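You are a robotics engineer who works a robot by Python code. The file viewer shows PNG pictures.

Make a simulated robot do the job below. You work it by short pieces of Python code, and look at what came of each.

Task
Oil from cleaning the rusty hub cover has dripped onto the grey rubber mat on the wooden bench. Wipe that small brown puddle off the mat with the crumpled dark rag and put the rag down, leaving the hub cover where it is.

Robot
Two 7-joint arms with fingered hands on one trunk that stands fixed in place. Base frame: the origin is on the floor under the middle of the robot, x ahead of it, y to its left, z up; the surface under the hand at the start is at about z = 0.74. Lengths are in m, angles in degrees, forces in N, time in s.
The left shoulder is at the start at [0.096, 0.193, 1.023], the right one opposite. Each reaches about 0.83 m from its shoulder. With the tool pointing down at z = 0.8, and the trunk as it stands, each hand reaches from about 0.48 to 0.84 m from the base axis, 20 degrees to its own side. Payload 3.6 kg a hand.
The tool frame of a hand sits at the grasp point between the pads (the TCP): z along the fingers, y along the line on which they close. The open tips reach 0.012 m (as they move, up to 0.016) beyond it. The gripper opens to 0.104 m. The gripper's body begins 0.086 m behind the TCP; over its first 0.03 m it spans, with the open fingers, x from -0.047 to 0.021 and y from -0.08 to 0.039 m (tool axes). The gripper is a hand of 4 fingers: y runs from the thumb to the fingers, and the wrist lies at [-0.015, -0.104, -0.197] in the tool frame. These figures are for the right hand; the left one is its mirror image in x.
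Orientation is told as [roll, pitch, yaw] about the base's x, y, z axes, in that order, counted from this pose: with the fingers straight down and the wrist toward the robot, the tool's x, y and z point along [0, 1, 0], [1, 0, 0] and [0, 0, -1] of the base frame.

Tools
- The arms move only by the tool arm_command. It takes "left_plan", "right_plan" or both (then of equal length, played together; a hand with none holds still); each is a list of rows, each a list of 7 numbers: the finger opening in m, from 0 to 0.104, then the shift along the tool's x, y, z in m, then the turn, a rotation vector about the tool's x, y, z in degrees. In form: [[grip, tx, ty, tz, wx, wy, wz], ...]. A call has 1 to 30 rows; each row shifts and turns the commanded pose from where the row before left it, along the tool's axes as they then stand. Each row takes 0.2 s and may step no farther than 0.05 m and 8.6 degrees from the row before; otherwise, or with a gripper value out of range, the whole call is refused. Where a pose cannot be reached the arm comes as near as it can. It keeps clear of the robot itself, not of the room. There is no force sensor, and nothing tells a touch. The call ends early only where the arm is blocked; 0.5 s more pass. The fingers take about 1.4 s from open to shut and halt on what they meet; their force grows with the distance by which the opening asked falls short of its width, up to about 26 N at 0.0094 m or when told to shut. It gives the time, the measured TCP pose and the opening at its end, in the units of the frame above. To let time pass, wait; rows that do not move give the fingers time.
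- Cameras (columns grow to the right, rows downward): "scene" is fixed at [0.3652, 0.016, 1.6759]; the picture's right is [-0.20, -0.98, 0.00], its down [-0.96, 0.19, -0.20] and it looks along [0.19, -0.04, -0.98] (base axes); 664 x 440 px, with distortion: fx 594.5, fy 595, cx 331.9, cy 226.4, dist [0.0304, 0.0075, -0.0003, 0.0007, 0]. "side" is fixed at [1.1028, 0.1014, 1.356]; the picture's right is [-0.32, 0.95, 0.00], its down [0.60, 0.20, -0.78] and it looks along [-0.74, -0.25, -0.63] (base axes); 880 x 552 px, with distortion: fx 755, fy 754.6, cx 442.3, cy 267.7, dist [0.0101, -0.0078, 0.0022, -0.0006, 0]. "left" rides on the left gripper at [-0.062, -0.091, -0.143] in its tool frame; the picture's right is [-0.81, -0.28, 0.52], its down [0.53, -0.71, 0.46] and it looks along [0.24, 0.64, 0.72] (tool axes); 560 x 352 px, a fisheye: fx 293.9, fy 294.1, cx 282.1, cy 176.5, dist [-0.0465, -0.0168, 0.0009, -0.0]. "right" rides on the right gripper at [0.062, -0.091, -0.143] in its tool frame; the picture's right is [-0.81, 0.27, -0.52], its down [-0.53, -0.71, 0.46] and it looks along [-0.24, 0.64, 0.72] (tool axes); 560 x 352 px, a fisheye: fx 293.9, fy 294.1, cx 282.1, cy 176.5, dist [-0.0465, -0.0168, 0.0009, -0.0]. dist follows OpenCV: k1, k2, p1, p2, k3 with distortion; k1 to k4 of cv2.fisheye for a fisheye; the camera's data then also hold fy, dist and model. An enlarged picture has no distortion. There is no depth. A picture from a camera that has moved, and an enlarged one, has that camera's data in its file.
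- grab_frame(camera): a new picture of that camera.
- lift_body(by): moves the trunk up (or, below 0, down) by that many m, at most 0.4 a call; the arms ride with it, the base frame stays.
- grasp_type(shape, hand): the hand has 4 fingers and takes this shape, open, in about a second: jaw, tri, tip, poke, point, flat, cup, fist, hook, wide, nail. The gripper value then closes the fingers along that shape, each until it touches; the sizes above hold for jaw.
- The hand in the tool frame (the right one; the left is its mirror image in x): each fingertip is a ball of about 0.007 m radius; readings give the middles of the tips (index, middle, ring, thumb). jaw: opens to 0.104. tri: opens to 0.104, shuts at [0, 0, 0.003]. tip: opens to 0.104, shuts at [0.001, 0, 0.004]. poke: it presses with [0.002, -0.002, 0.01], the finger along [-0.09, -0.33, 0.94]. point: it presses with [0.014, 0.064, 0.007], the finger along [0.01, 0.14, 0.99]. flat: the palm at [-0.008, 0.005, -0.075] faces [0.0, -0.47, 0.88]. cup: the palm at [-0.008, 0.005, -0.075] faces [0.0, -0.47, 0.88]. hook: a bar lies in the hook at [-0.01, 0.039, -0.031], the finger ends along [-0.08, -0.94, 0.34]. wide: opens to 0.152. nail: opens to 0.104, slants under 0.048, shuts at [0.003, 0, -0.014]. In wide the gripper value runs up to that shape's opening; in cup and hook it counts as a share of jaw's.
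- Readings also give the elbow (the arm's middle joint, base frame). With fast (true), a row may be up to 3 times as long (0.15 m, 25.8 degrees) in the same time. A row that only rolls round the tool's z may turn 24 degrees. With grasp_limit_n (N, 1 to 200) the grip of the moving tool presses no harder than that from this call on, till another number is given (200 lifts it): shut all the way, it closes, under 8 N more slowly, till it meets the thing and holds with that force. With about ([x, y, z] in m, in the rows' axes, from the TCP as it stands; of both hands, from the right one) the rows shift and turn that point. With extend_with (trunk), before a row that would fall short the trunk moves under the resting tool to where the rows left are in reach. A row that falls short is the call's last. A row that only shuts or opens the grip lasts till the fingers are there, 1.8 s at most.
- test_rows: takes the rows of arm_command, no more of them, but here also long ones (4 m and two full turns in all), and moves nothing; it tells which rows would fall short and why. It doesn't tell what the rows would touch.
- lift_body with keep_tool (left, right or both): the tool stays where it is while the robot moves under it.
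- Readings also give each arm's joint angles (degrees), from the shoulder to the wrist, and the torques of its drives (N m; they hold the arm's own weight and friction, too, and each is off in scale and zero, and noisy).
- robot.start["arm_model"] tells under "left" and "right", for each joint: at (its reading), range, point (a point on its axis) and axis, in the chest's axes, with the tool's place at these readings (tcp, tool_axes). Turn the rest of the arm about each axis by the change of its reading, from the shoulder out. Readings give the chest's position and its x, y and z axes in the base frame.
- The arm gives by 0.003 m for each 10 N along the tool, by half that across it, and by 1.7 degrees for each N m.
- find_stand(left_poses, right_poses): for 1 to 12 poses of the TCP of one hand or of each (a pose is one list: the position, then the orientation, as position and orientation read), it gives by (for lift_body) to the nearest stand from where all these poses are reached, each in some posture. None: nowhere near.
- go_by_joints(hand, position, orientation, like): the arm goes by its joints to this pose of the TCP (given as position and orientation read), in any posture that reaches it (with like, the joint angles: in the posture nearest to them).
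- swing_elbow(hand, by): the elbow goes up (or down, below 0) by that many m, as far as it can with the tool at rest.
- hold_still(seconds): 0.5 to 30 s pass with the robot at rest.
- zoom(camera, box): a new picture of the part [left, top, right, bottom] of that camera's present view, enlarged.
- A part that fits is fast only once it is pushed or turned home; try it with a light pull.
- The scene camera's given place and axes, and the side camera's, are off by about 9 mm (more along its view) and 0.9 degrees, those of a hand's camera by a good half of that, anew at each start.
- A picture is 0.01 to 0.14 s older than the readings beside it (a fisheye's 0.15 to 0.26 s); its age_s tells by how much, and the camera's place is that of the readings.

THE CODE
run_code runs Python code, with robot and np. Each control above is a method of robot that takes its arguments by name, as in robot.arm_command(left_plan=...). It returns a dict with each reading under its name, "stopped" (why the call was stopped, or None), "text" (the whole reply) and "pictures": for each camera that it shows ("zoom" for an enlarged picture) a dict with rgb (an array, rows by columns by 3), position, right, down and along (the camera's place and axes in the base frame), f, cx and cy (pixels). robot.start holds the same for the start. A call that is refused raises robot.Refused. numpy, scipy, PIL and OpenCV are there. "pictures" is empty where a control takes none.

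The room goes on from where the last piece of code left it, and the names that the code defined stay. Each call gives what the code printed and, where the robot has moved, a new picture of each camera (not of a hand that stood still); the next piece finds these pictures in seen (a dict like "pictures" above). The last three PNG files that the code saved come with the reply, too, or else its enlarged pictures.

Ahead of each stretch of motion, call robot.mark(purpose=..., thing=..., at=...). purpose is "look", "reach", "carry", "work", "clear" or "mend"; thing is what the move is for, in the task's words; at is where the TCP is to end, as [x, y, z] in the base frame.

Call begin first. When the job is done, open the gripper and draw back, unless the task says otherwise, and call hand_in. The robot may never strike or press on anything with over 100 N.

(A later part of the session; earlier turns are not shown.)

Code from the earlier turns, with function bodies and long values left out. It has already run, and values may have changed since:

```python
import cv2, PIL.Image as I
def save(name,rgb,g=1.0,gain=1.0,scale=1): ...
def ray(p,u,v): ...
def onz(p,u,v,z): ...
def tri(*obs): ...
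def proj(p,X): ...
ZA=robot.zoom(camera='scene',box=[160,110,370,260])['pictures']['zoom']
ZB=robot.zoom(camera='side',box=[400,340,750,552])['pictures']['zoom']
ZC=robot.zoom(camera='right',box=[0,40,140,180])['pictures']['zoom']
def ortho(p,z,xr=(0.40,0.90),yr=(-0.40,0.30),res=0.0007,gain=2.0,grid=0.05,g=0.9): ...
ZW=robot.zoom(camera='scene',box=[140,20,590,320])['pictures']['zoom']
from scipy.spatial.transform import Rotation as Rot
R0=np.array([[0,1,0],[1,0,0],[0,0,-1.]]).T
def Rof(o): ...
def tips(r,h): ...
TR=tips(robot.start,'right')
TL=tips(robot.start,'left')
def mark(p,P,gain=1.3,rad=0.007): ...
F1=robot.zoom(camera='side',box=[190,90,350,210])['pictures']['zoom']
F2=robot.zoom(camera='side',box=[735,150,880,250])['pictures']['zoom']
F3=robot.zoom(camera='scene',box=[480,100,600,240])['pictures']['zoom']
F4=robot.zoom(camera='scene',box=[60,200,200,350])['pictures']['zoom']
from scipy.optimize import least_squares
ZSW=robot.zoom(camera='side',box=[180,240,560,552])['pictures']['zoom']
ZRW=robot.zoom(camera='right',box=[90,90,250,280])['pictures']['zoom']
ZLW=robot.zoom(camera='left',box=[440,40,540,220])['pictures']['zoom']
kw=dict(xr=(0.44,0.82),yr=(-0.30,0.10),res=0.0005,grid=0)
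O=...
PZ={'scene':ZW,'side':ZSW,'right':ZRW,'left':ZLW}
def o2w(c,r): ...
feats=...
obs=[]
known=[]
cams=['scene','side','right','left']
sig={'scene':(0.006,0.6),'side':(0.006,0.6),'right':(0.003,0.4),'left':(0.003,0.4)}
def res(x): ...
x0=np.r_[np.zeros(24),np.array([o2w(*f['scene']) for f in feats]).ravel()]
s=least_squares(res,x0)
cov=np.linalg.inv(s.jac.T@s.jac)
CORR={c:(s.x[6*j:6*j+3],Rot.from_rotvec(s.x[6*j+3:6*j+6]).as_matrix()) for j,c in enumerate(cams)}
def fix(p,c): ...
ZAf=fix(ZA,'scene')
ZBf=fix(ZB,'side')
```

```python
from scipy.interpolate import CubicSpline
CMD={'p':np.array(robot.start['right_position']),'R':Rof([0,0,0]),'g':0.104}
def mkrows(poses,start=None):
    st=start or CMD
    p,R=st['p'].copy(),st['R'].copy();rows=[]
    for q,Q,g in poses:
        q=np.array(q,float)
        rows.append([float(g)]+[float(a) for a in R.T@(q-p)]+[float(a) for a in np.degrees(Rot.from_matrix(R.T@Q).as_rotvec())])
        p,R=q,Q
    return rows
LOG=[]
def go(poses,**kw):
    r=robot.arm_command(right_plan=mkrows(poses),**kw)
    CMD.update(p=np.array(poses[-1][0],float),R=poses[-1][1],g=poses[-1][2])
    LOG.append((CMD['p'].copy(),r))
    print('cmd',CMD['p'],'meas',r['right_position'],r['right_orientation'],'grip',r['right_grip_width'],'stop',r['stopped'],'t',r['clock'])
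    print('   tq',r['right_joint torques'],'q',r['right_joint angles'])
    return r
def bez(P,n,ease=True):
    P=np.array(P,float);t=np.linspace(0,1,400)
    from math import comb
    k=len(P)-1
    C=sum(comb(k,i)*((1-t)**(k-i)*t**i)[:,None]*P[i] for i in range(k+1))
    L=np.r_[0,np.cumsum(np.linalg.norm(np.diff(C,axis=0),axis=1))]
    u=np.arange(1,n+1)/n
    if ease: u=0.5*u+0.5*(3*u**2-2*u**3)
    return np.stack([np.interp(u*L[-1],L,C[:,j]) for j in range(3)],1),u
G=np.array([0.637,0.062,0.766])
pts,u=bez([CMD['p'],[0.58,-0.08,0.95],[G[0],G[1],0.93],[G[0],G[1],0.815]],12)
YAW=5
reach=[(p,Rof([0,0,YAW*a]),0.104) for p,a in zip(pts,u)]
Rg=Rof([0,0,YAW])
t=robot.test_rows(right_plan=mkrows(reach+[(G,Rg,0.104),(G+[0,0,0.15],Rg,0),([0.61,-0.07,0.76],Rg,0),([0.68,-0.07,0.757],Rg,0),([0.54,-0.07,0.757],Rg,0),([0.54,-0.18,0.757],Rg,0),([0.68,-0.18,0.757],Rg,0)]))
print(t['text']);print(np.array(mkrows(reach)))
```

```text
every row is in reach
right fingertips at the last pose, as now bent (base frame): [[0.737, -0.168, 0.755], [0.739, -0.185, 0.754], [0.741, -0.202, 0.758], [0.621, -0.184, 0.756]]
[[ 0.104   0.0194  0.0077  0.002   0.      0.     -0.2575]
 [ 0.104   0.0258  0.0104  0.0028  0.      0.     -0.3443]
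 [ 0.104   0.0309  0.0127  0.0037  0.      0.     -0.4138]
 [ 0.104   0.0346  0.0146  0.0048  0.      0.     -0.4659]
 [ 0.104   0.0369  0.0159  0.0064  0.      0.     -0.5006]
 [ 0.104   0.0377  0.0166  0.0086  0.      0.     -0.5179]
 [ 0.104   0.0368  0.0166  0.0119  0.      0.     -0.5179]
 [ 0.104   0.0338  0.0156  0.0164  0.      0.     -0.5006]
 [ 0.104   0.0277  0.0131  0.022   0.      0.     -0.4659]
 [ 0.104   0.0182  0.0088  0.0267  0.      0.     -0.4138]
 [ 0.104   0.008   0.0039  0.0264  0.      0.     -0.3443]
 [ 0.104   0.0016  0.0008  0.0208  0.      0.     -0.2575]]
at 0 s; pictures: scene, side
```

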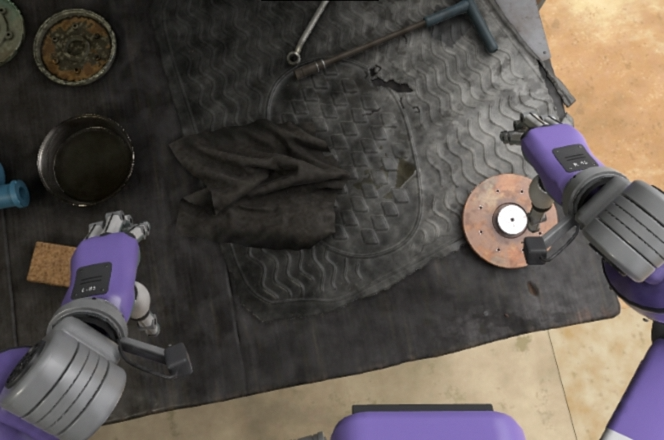

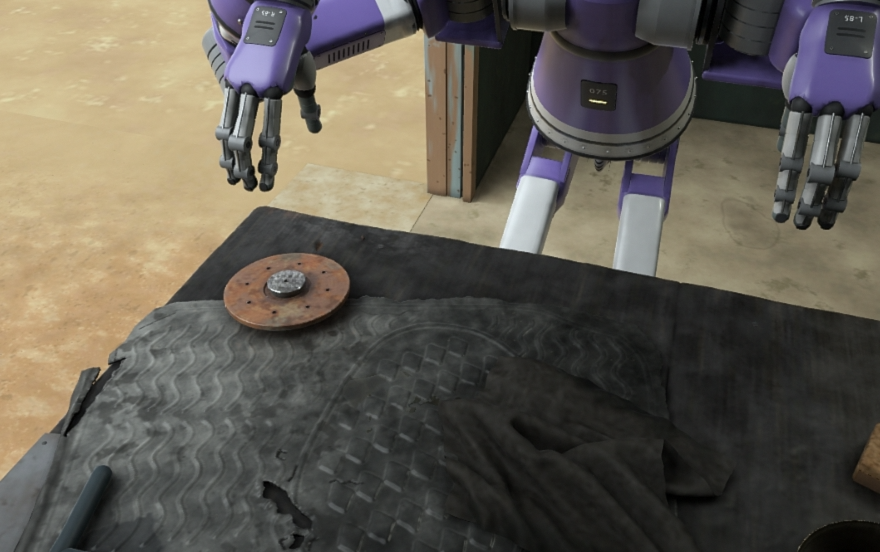

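```python
robot.mark(purpose='reach',thing='crumpled dark rag',at=[float(a) for a in G])
r=go(reach)
print(r['text'])
```

```text
cmd [0.637 0.062 0.815] meas [0.6372, 0.0634, 0.8164] [0.0, 0.0, 5.1] grip 0.1037 stop None t 2.9
   tq [17.31, -0.94, 6.17, 1.88, -0.45, 0.43, 0.05] q [113.3, 8.5, -72.4, 80.2, 41.3, -84.6, 60.4]
clock: 2.9
left_position: [0.473, 0.2145, 1.0047]
left_orientation: [0.0, 0.0, -0.1]
left_grip_width: 0.1038
left_shape: jaw
left_fingertips: [[-0.0052, 0.0584, 0.0029], [0.0107, 0.059, 0.0038], [0.0274, 0.0596, 0.0006], [0.0007, -0.0589, 0.0019]]
left_joint angles: [115.7, 52.7, -35.3, 125.2, 73.8, -115.2, 55.4]
left_joint torques: [10.84, 1.12, 3.99, -1.07, -0.51, 0.38, -0.03]
left_elbow: [0.298, 0.4306, 1.0074]
right_position: [0.6372, 0.0634, 0.8164]
right_orientation: [0.0, 0.0, 5.1]
right_grip_width: 0.1037
right_shape: jaw
right_fingertips: [[0.0056, 0.0574, 0.0018], [-0.0118, 0.059, 0.0036], [-0.0282, 0.0581, 0.0002], [-0.0002, -0.0592, 0.003]]
right_joint angles: [113.3, 8.5, -72.4, 80.2, 41.3, -84.6, 60.4]
right_joint torques: [17.31, -0.94, 6.17, 1.88, -0.45, 0.43, 0.05]
right_elbow: [0.4, -0.2102, 0.9567]
right joints allow a turn about the tool's z of: [70.0, -90.0]
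trunk travel left (down, up): [-0.25, 0.286]
chest position: [0.0795, -0.001, 1.0349]
chest axes: [[0.8011, 0.0001, -0.5985], [0.0, 1.0, 0.0001], [0.5985, 0.0, 0.8011]]
at 3 s; pictures: scene, right, side
```

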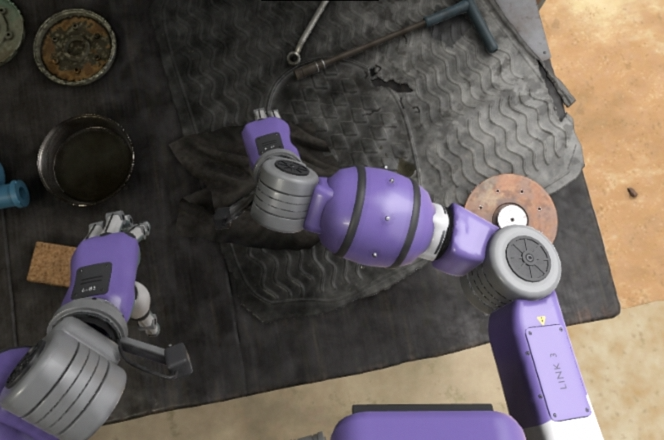

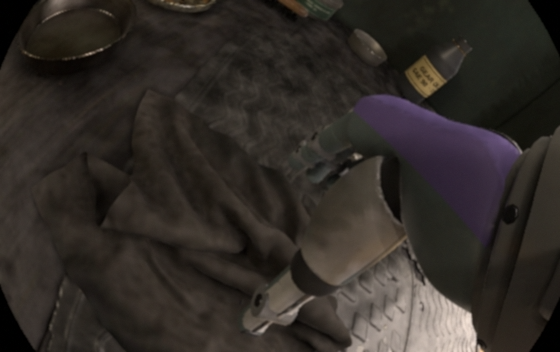

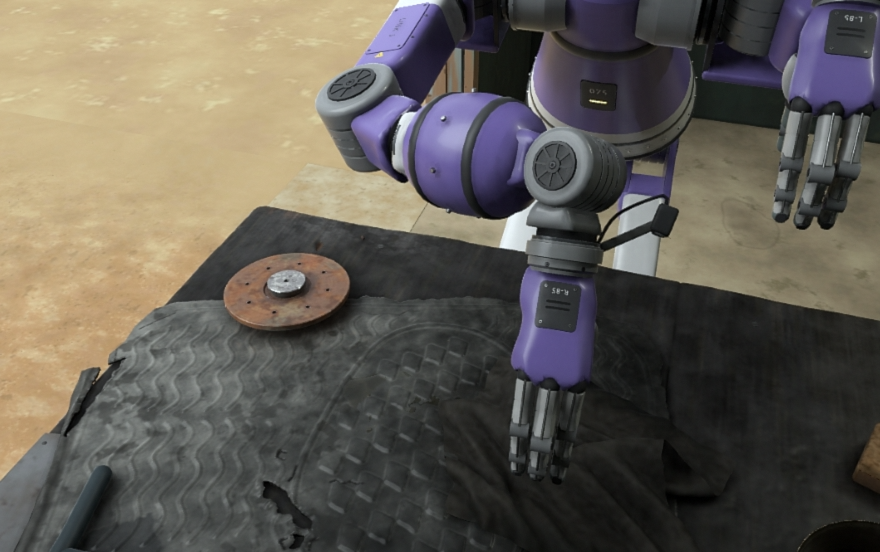

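```python
r=go([(G+[0,0,0.028],Rg,0.104),(G+[0,0,0.011],Rg,0.104),(G+[0,0,0.003],Rg,0.104),(G+[0,0,-0.002],Rg,0.104)])
print(r['right_fingertips'])
a=robot.zoom(camera='side',box=[420,380,700,552])['pictures']['zoom'];save('a.png',a['rgb'],0.9,2.2)
a=robot.grab_frame(camera='right')['pictures']['right'];save('b.png',a['rgb'],0.9,2.0,2)
```

```text
cmd [0.637 0.062 0.764] meas [0.6383, 0.0628, 0.7651] [0.0, 0.0, 5.1] grip 0.1037 stop None t 4.0
   tq [16.66, -0.69, 6.23, 2.63, -0.67, 0.43, 0.14] q [109.0, 9.0, -75.5, 79.1, 37.9, -79.7, 62.1]
[[0.0056, 0.0574, 0.0018], [-0.0118, 0.059, 0.0036], [-0.0282, 0.0581, 0.0002], [-0.0002, -0.0592, 0.003]]
at 4 s; pictures: scene, right, side, a.png, b.png
```

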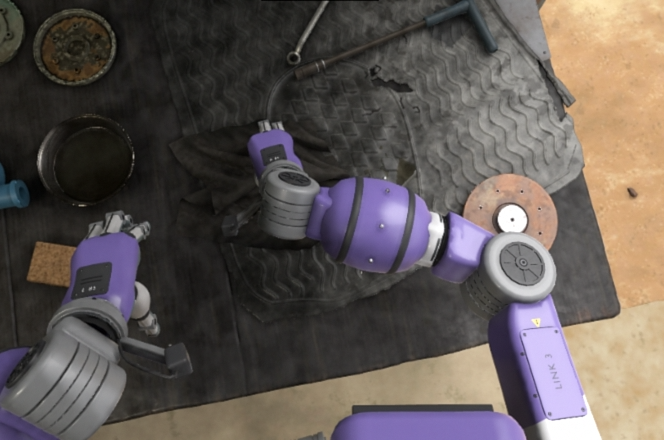

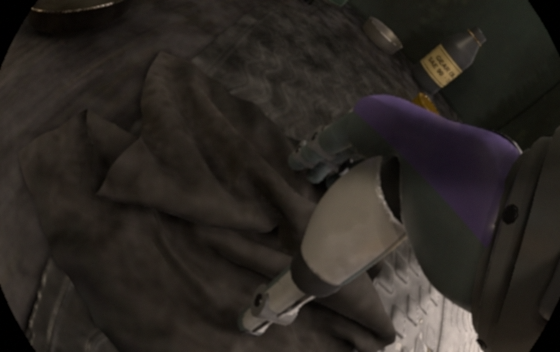

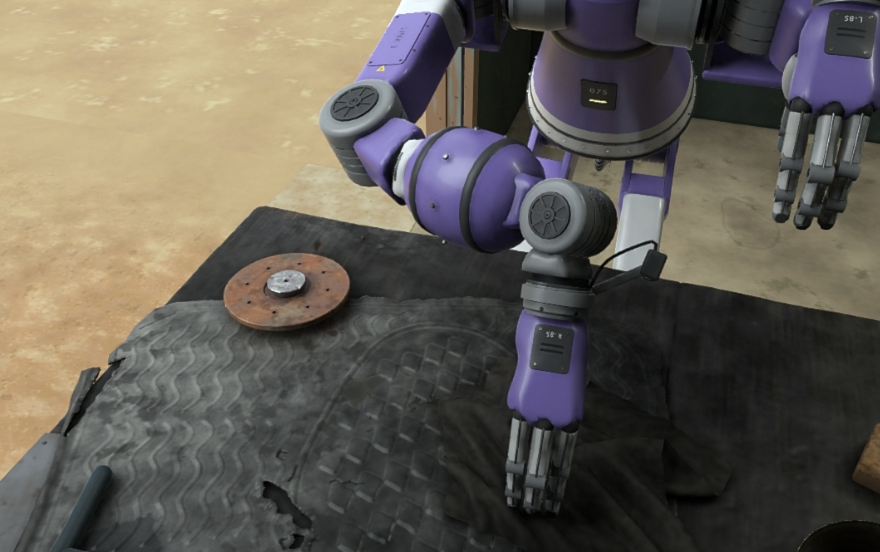

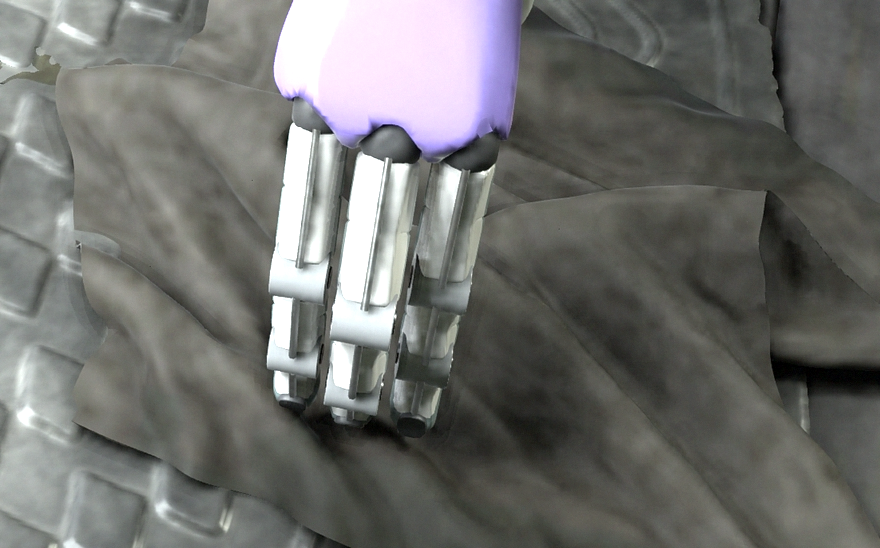

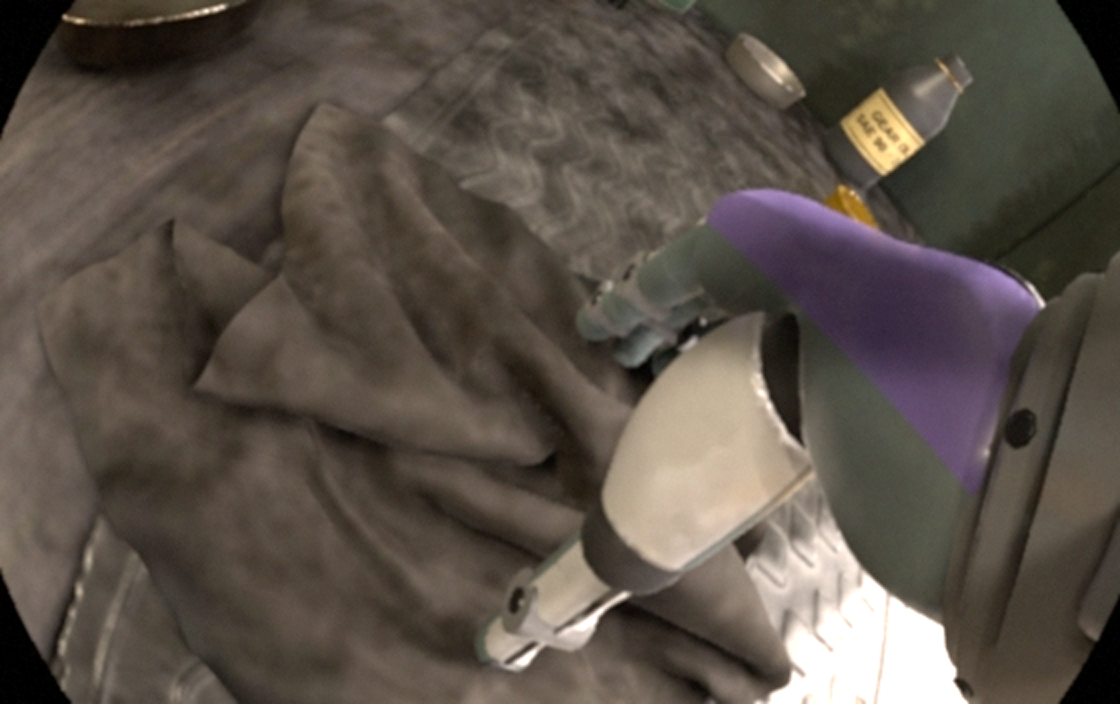

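```python
r=go([(CMD['p'],Rg,0.0)])
print(r['right_fingertips'])
a=robot.zoom(camera='side',box=[420,380,700,552])['pictures']['zoom'];save('a.png',a['rgb'],0.9,2.2)
a=robot.grab_frame(camera='right')['pictures']['right'];save('b.png',a['rgb'],0.9,2.0,2)
```

```text
cmd [0.637 0.062 0.764] meas [0.6383, 0.0627, 0.765] [0.0, 0.0, 5.1] grip 0.0421 stop None t 6.3
   tq [17.09, -1.2, 6.17, 2.25, -0.56, 0.39, 0.05] q [109.0, 9.0, -75.5, 79.1, 37.9, -79.6, 62.1]
[[0.0057, 0.0249, 0.0042], [-0.0107, 0.0251, 0.0039], [-0.0268, 0.0255, 0.0004], [-0.0003, -0.032, 0.003]]
at 8 s; pictures: scene, right, side, a.png, b.png
```

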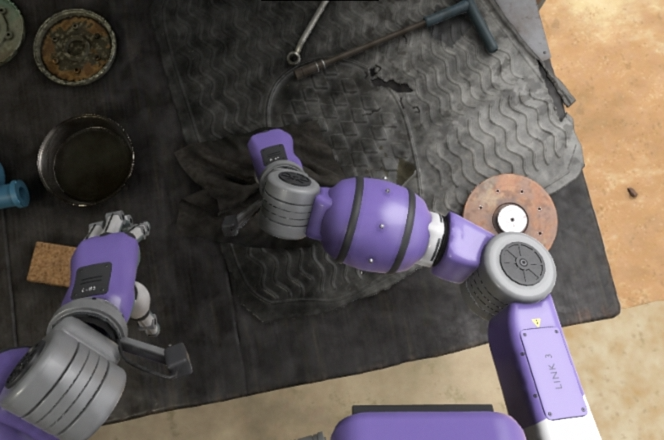

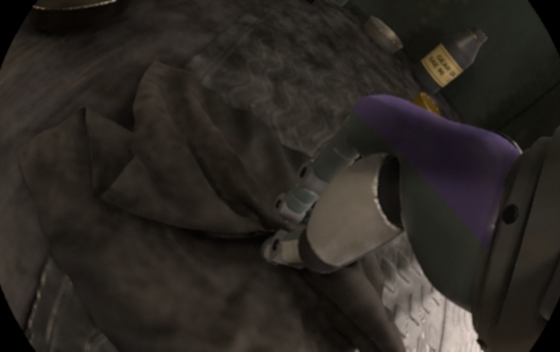

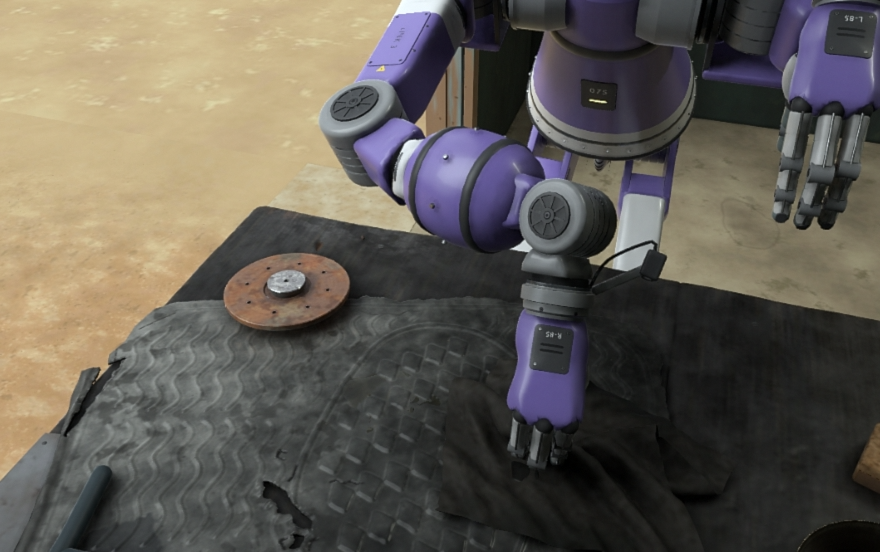

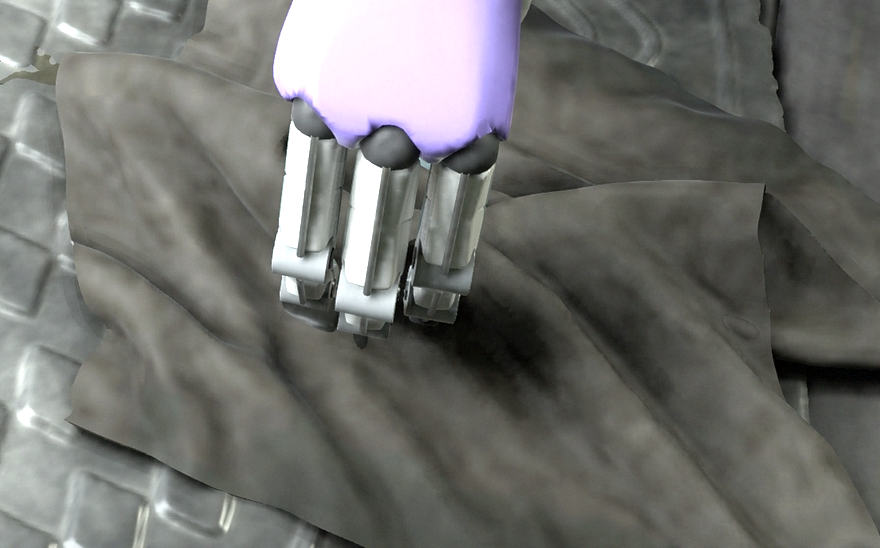

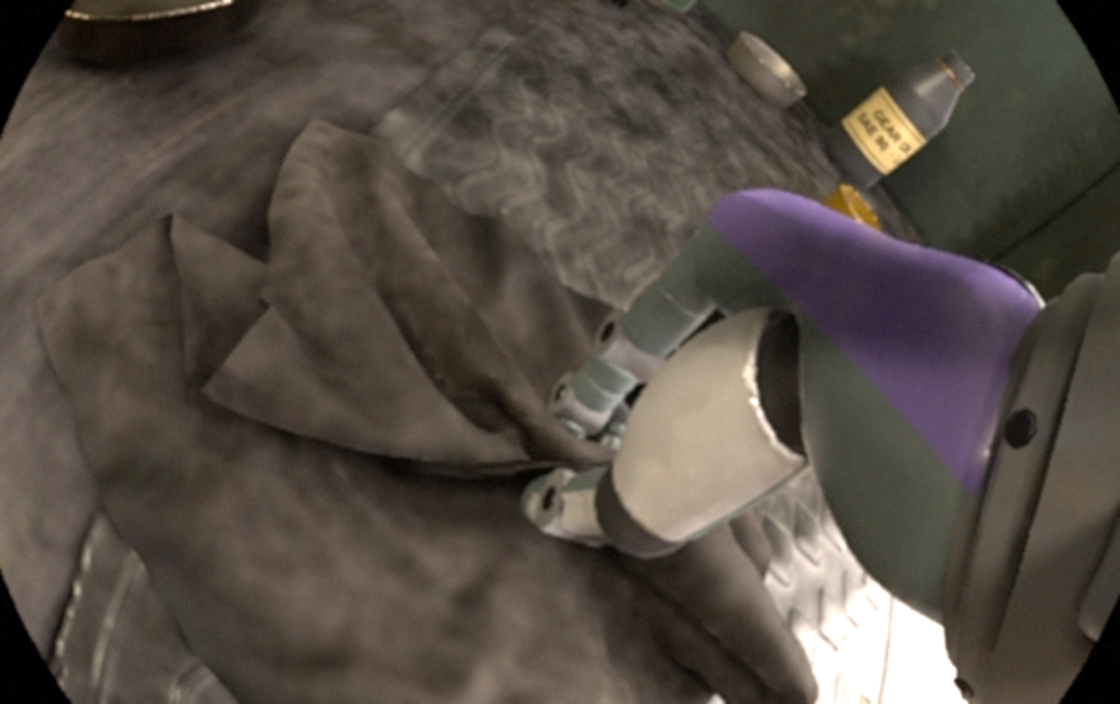

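```python
W0=np.array([0.655,-0.065,0.765])
robot.mark(purpose='carry',thing='crumpled dark rag',at=[float(a) for a in W0])
pts,u=bez([CMD['p'],CMD['p']+[0,0,0.09],[0.645,0.02,0.875],[0.652,-0.045,0.865]],9)
r=go([(p,Rg,0.0) for p in pts])
print(r['right_fingertips'])
a=robot.zoom(camera='side',box=[300,300,700,552])['pictures']['zoom'];save('a.png',a['rgb'],0.9,2.2)
a=robot.grab_frame(camera='left')['pictures']['left'];save('b.png',a['rgb'],0.9,1.8,2)
```

```text
cmd [ 0.652 -0.045  0.865] meas [0.6521, -0.0437, 0.8651] [0.0, 0.0, 5.2] grip 0.0002 stop None t 11.4
   tq [17.22, 0.25, 6.83, 1.45, -0.47, 0.44, 0.08] q [116.3, 24.1, -67.5, 88.6, 49.6, -85.4, 52.2]
[[0.0073, 0.0025, 0.0038], [-0.0088, 0.0045, 0.005], [-0.0281, 0.0, 0.0013], [0.0004, -0.0106, 0.0042]]
at 13 s; pictures: scene, right, side, a.png, b.png
```

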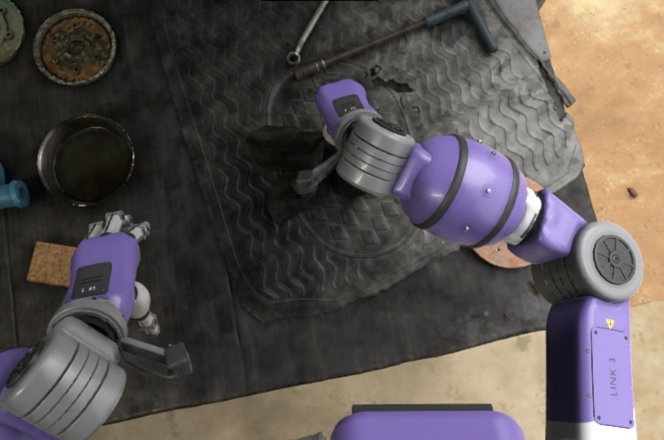

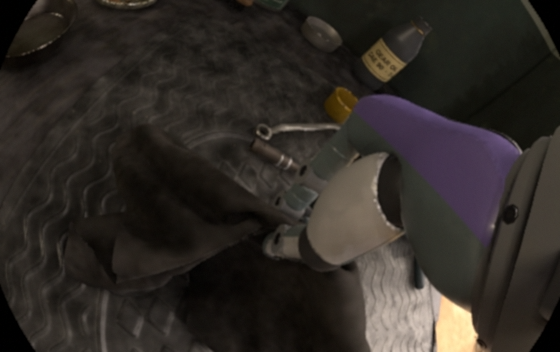

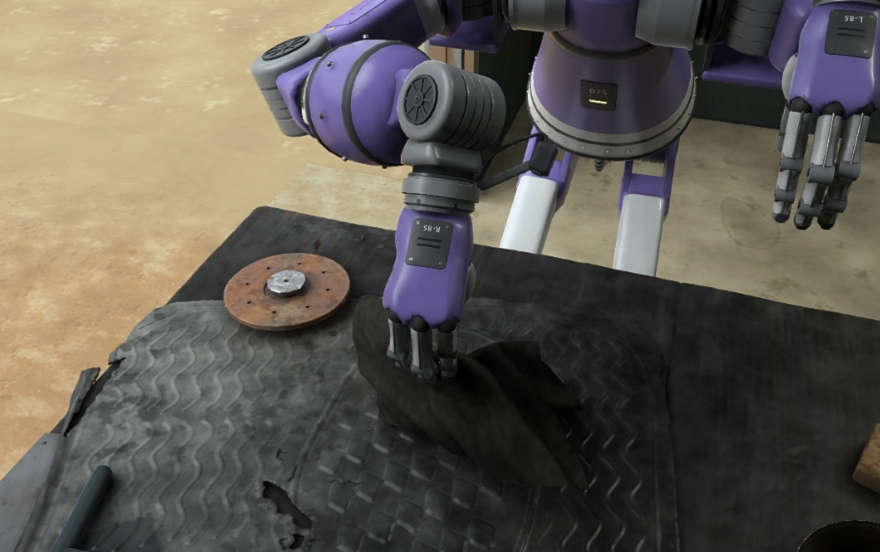

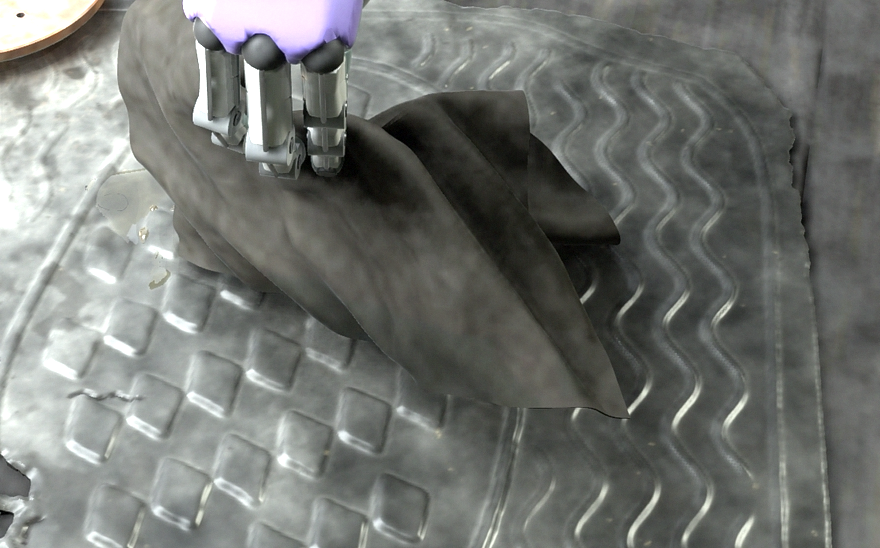

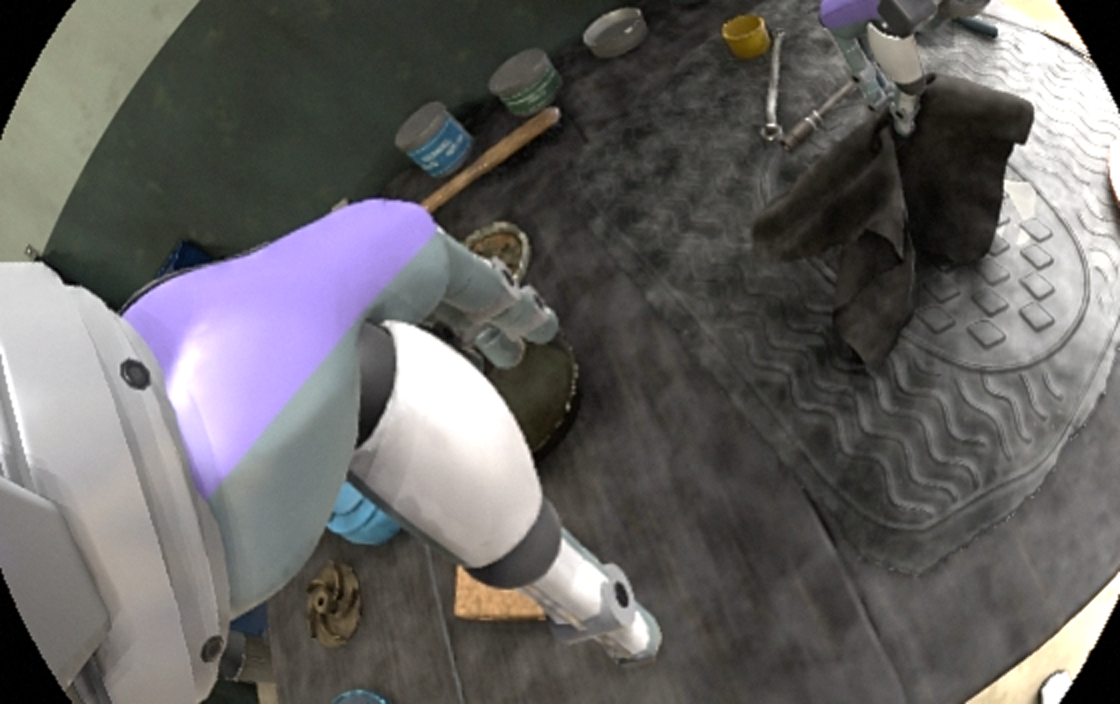

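```python
pts,u=bez([CMD['p'],[0.655,-0.065,0.845],[0.655,-0.065,0.766]],6)
r=go([(p,Rg,0.0) for p in pts])
print(r['right_fingertips'])
a=robot.zoom(camera='side',box=[250,300,650,552])['pictures']['zoom'];save('a.png',a['rgb'],0.9,2.2)
a=robot.grab_frame(camera='left')['pictures']['left'];save('b.png',a['rgb'],0.9,1.8,2)
```

```text
cmd [ 0.655 -0.065  0.766] meas [0.6559, -0.0635, 0.7679] [0.0, 0.0, 5.1] grip 0.0002 stop None t 17.4
   tq [15.93, 0.4, 6.38, 2.04, -0.36, 0.34, 0.07] q [106.7, 27.4, -71.2, 88.2, 42.7, -75.1, 53.0]
[[0.0073, 0.0025, 0.0038], [-0.0088, 0.0045, 0.005], [-0.0281, 0.0, 0.0013], [0.0004, -0.0106, 0.0042]]
at 19 s; pictures: scene, right, side, a.png, b.png
```

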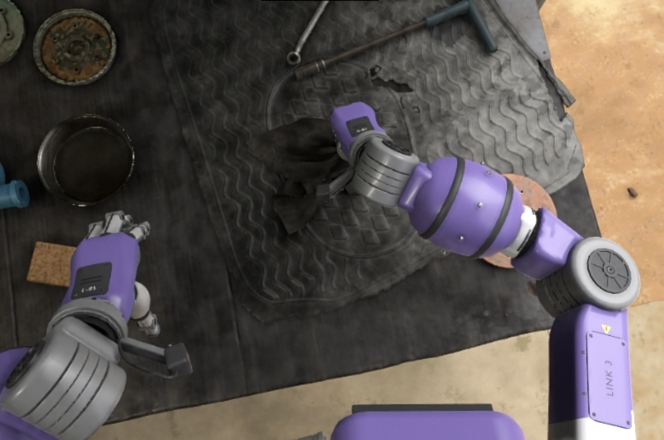

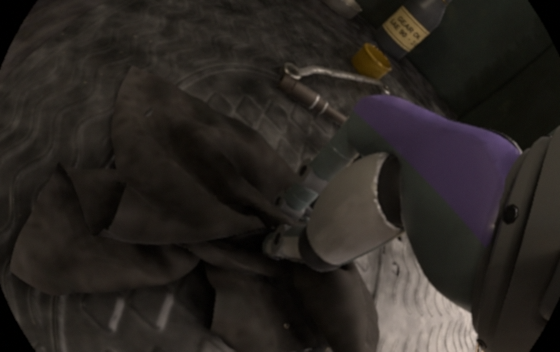

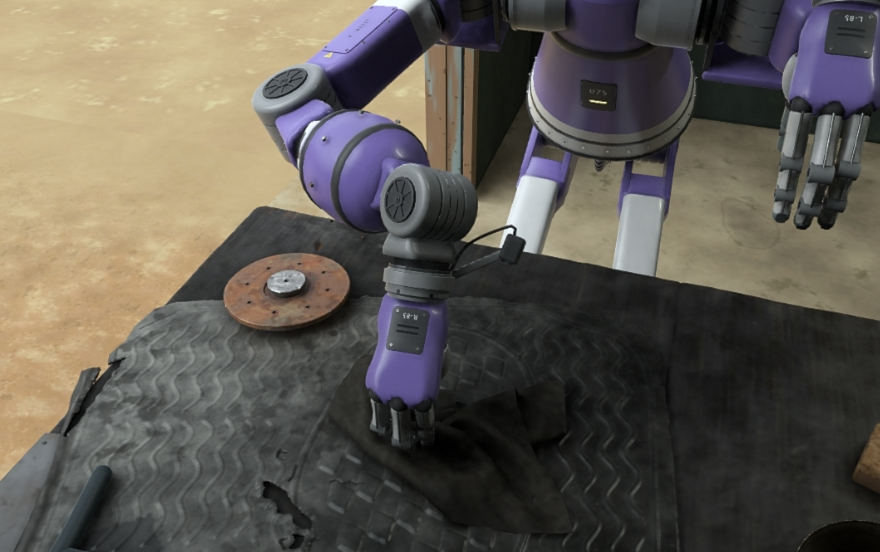

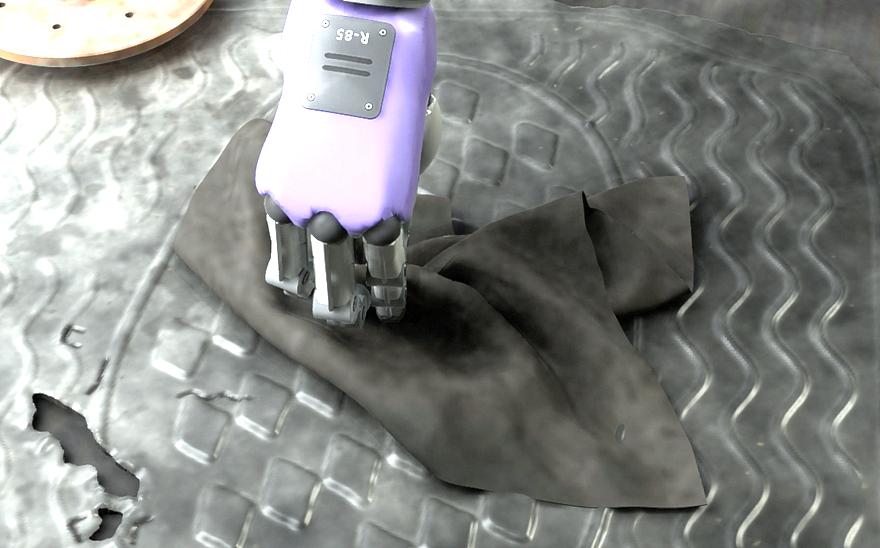

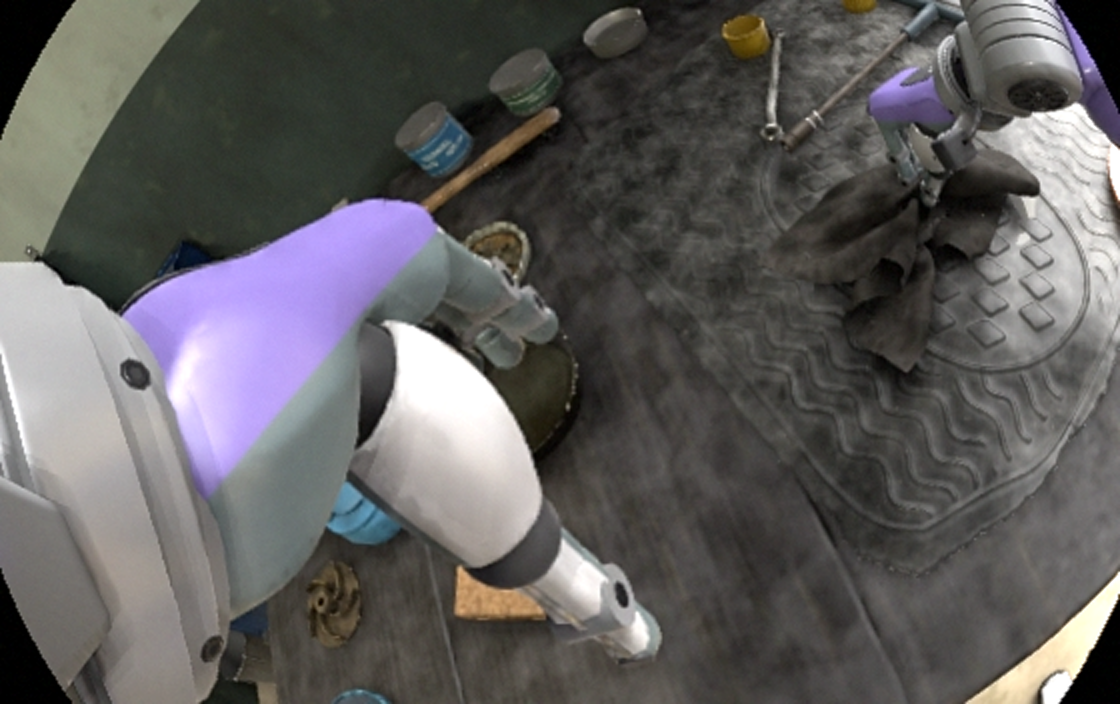

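```python
robot.mark(purpose='work',thing='small brown puddle',at=[0.655,-0.065,0.76])
r=go([([0.655,-0.065,0.762],Rg,0.0),([0.655,-0.065,0.760],Rg,0.0)])
print(r['right_fingertips'])
```

```text
cmd [ 0.655 -0.065  0.76 ] meas [0.6562, -0.064, 0.7645] [0.0, -0.1, 5.1] grip 0.0002 stop None t 20.9
   tq [12.99, 0.71, 4.81, 1.53, 0.01, 0.08, 0.0] q [106.3, 27.5, -71.2, 88.1, 42.3, -74.7, 53.0]
[[0.0073, 0.0025, 0.0038], [-0.0088, 0.0045, 0.005], [-0.0281, 0.0, 0.0013], [0.0004, -0.0106, 0.0042]]
at 21 s; pictures: scene, side
```

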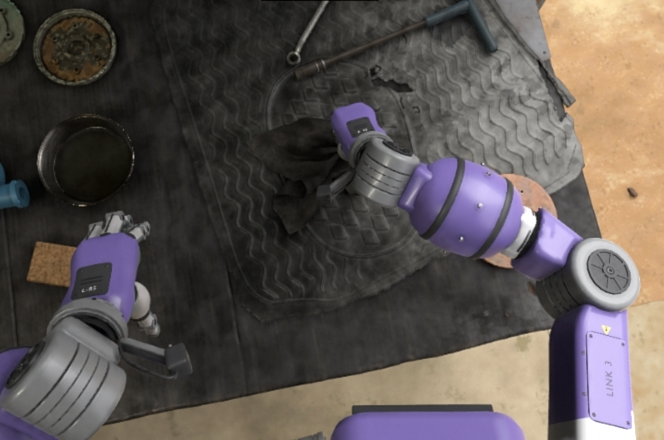

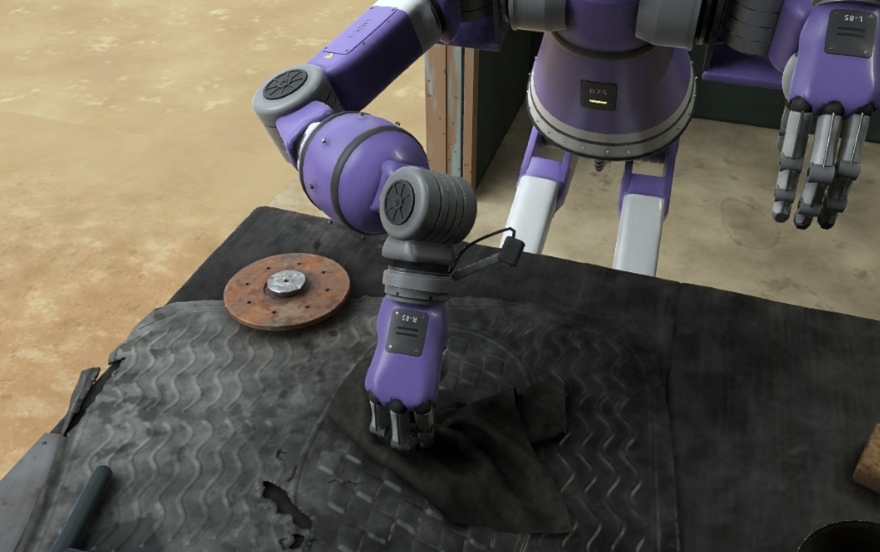

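```python
def poly(P,step,rad=0.013):
    P=[np.array(p,float) for p in P];C=[P[0]]
    for a,b,c in zip(P,P[1:],P[2:]):
        r1=min(rad,np.linalg.norm(a-b)/2);r2=min(rad,np.linalg.norm(c-b)/2)
        s=b+(a-b)/np.linalg.norm(a-b)*r1;e=b+(c-b)/np.linalg.norm(c-b)*r2
        for t in np.linspace(0,1,12):C.append((1-t)**2*s+2*t*(1-t)*b+t*t*e)
    C.append(P[-1]);C=np.array(C)
    L=np.r_[0,np.cumsum(np.linalg.norm(np.diff(C,axis=0),axis=1))]
    n=int(np.ceil(L[-1]/step));u=np.arange(1,n+1)/n*L[-1]
    return np.stack([np.interp(u,L,C[:,j]) for j in range(3)],1)
zw=0.760
pts=poly([CMD['p'],[0.555,-0.062,zw],[0.555,-0.090,zw],[0.672,-0.090,zw]],0.015)
robot.mark(purpose='work',thing='small brown puddle',at=[float(a) for a in pts[-1]])
r=go([(p,Rg,0.0) for p in pts])
print(r['right_fingertips'])
a=robot.zoom(camera='side',box=[250,300,650,552])['pictures']['zoom'];save('a.png',a['rgb'],0.9,2.2)
a=robot.zoom(camera='left',box=[400,40,560,200])['pictures']['zoom'];save('b.png',a['rgb'],0.9,1.5,1.5)
```

```text
cmd [ 0.672 -0.09   0.76 ] meas [0.6699, -0.0911, 0.7609] [-0.1, 0.2, 5.2] grip 0.0002 stop None t 25.4
   tq [16.48, 1.36, 6.21, 2.05, -0.64, 0.52, 0.09] q [105.8, 29.0, -69.6, 84.7, 43.9, -72.2, 48.3]
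[[0.0073, 0.0025, 0.0038], [-0.0088, 0.0045, 0.005], [-0.0281, 0.0, 0.0013], [0.0004, -0.0106, 0.0042]]
at 25 s; pictures: scene, right, side, a.png, b.png
```

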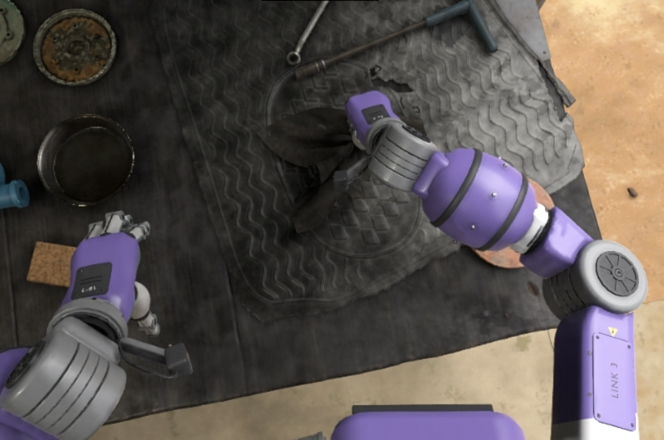

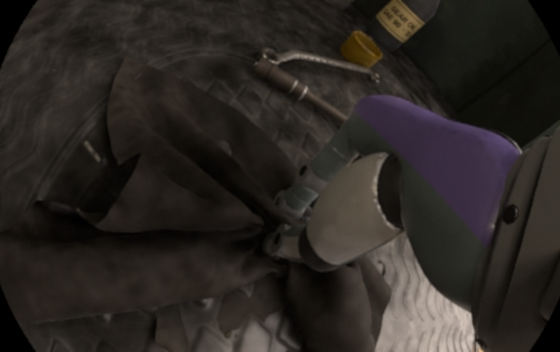

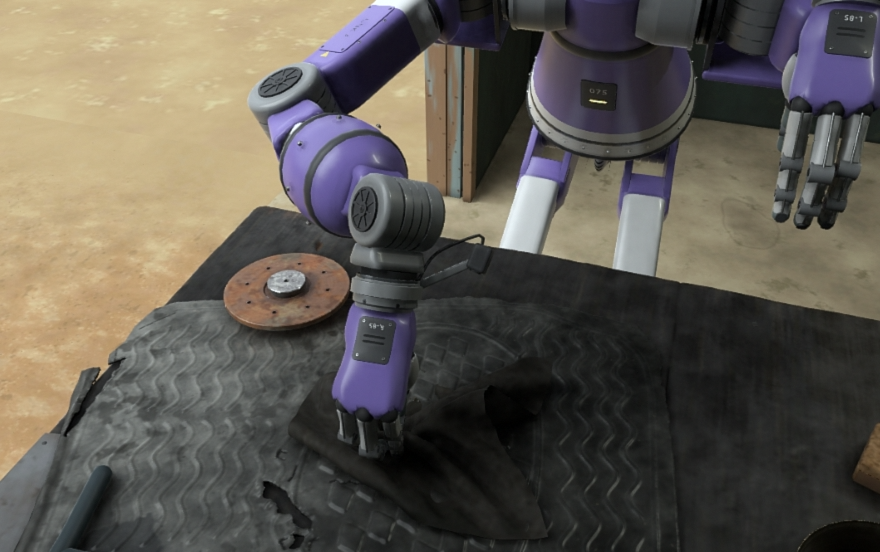

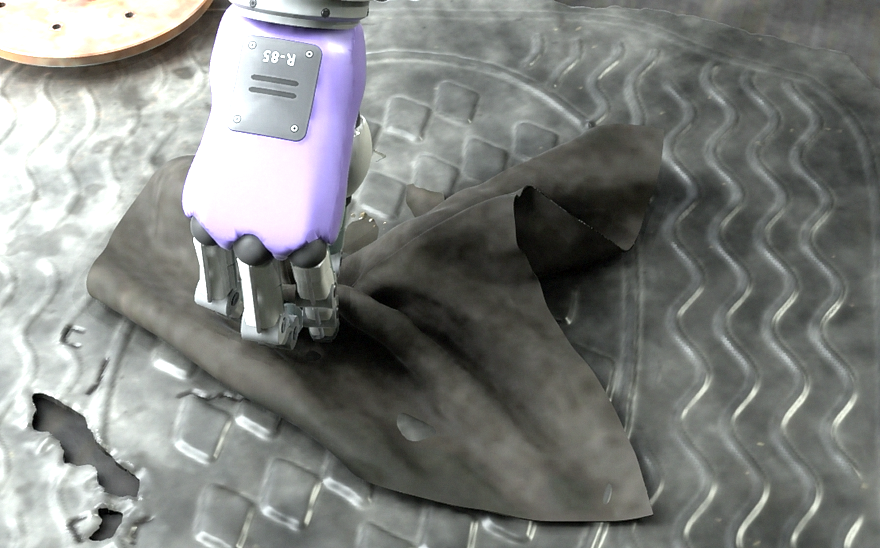

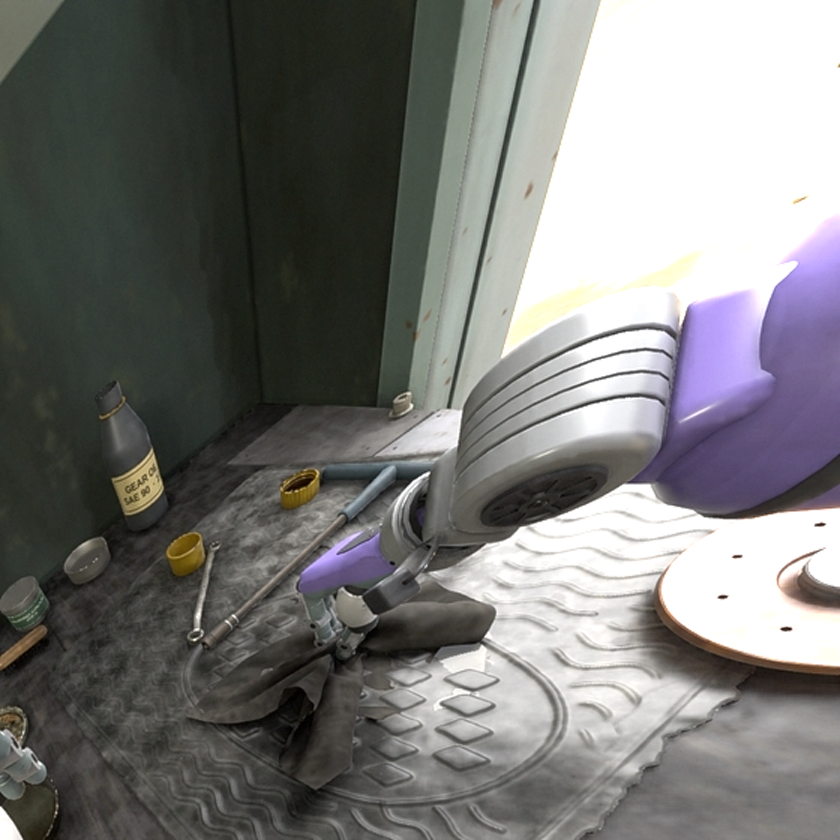

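```python
zw=0.756
pts=poly([CMD['p'],[0.675,-0.114,zw],[0.553,-0.114,zw]],0.015)
robot.mark(purpose='work',thing='small brown puddle',at=[float(a) for a in pts[-1]])
r=go([(p,Rg,0.0) for p in pts])
print(r['right_fingertips'])
a=robot.zoom(camera='side',box=[220,270,620,522])['pictures']['zoom'];save('a.png',a['rgb'],0.9,2.0)
a=robot.zoom(camera='scene',box=[300,100,480,260])['pictures']['zoom'];save('b.png',a['rgb'],0.9,1.7,1.5)
```

```text
cmd [ 0.553 -0.114  0.756] meas [0.5538, -0.1139, 0.7585] [-0.1, -0.7, 5.2] grip 0.0002 stop None t 27.8
   tq [9.82, 1.74, 3.53, 1.71, 0.9, -0.49, -0.06] q [99.0, 44.6, -69.8, 116.9, 39.4, -80.8, 62.5]
[[0.0069, 0.0044, 0.0039], [-0.0088, 0.0045, 0.005], [-0.0281, 0.0, 0.0013], [0.0005, -0.0092, 0.003]]
at 30 s; pictures: scene, right, side, a.png, b.png
```

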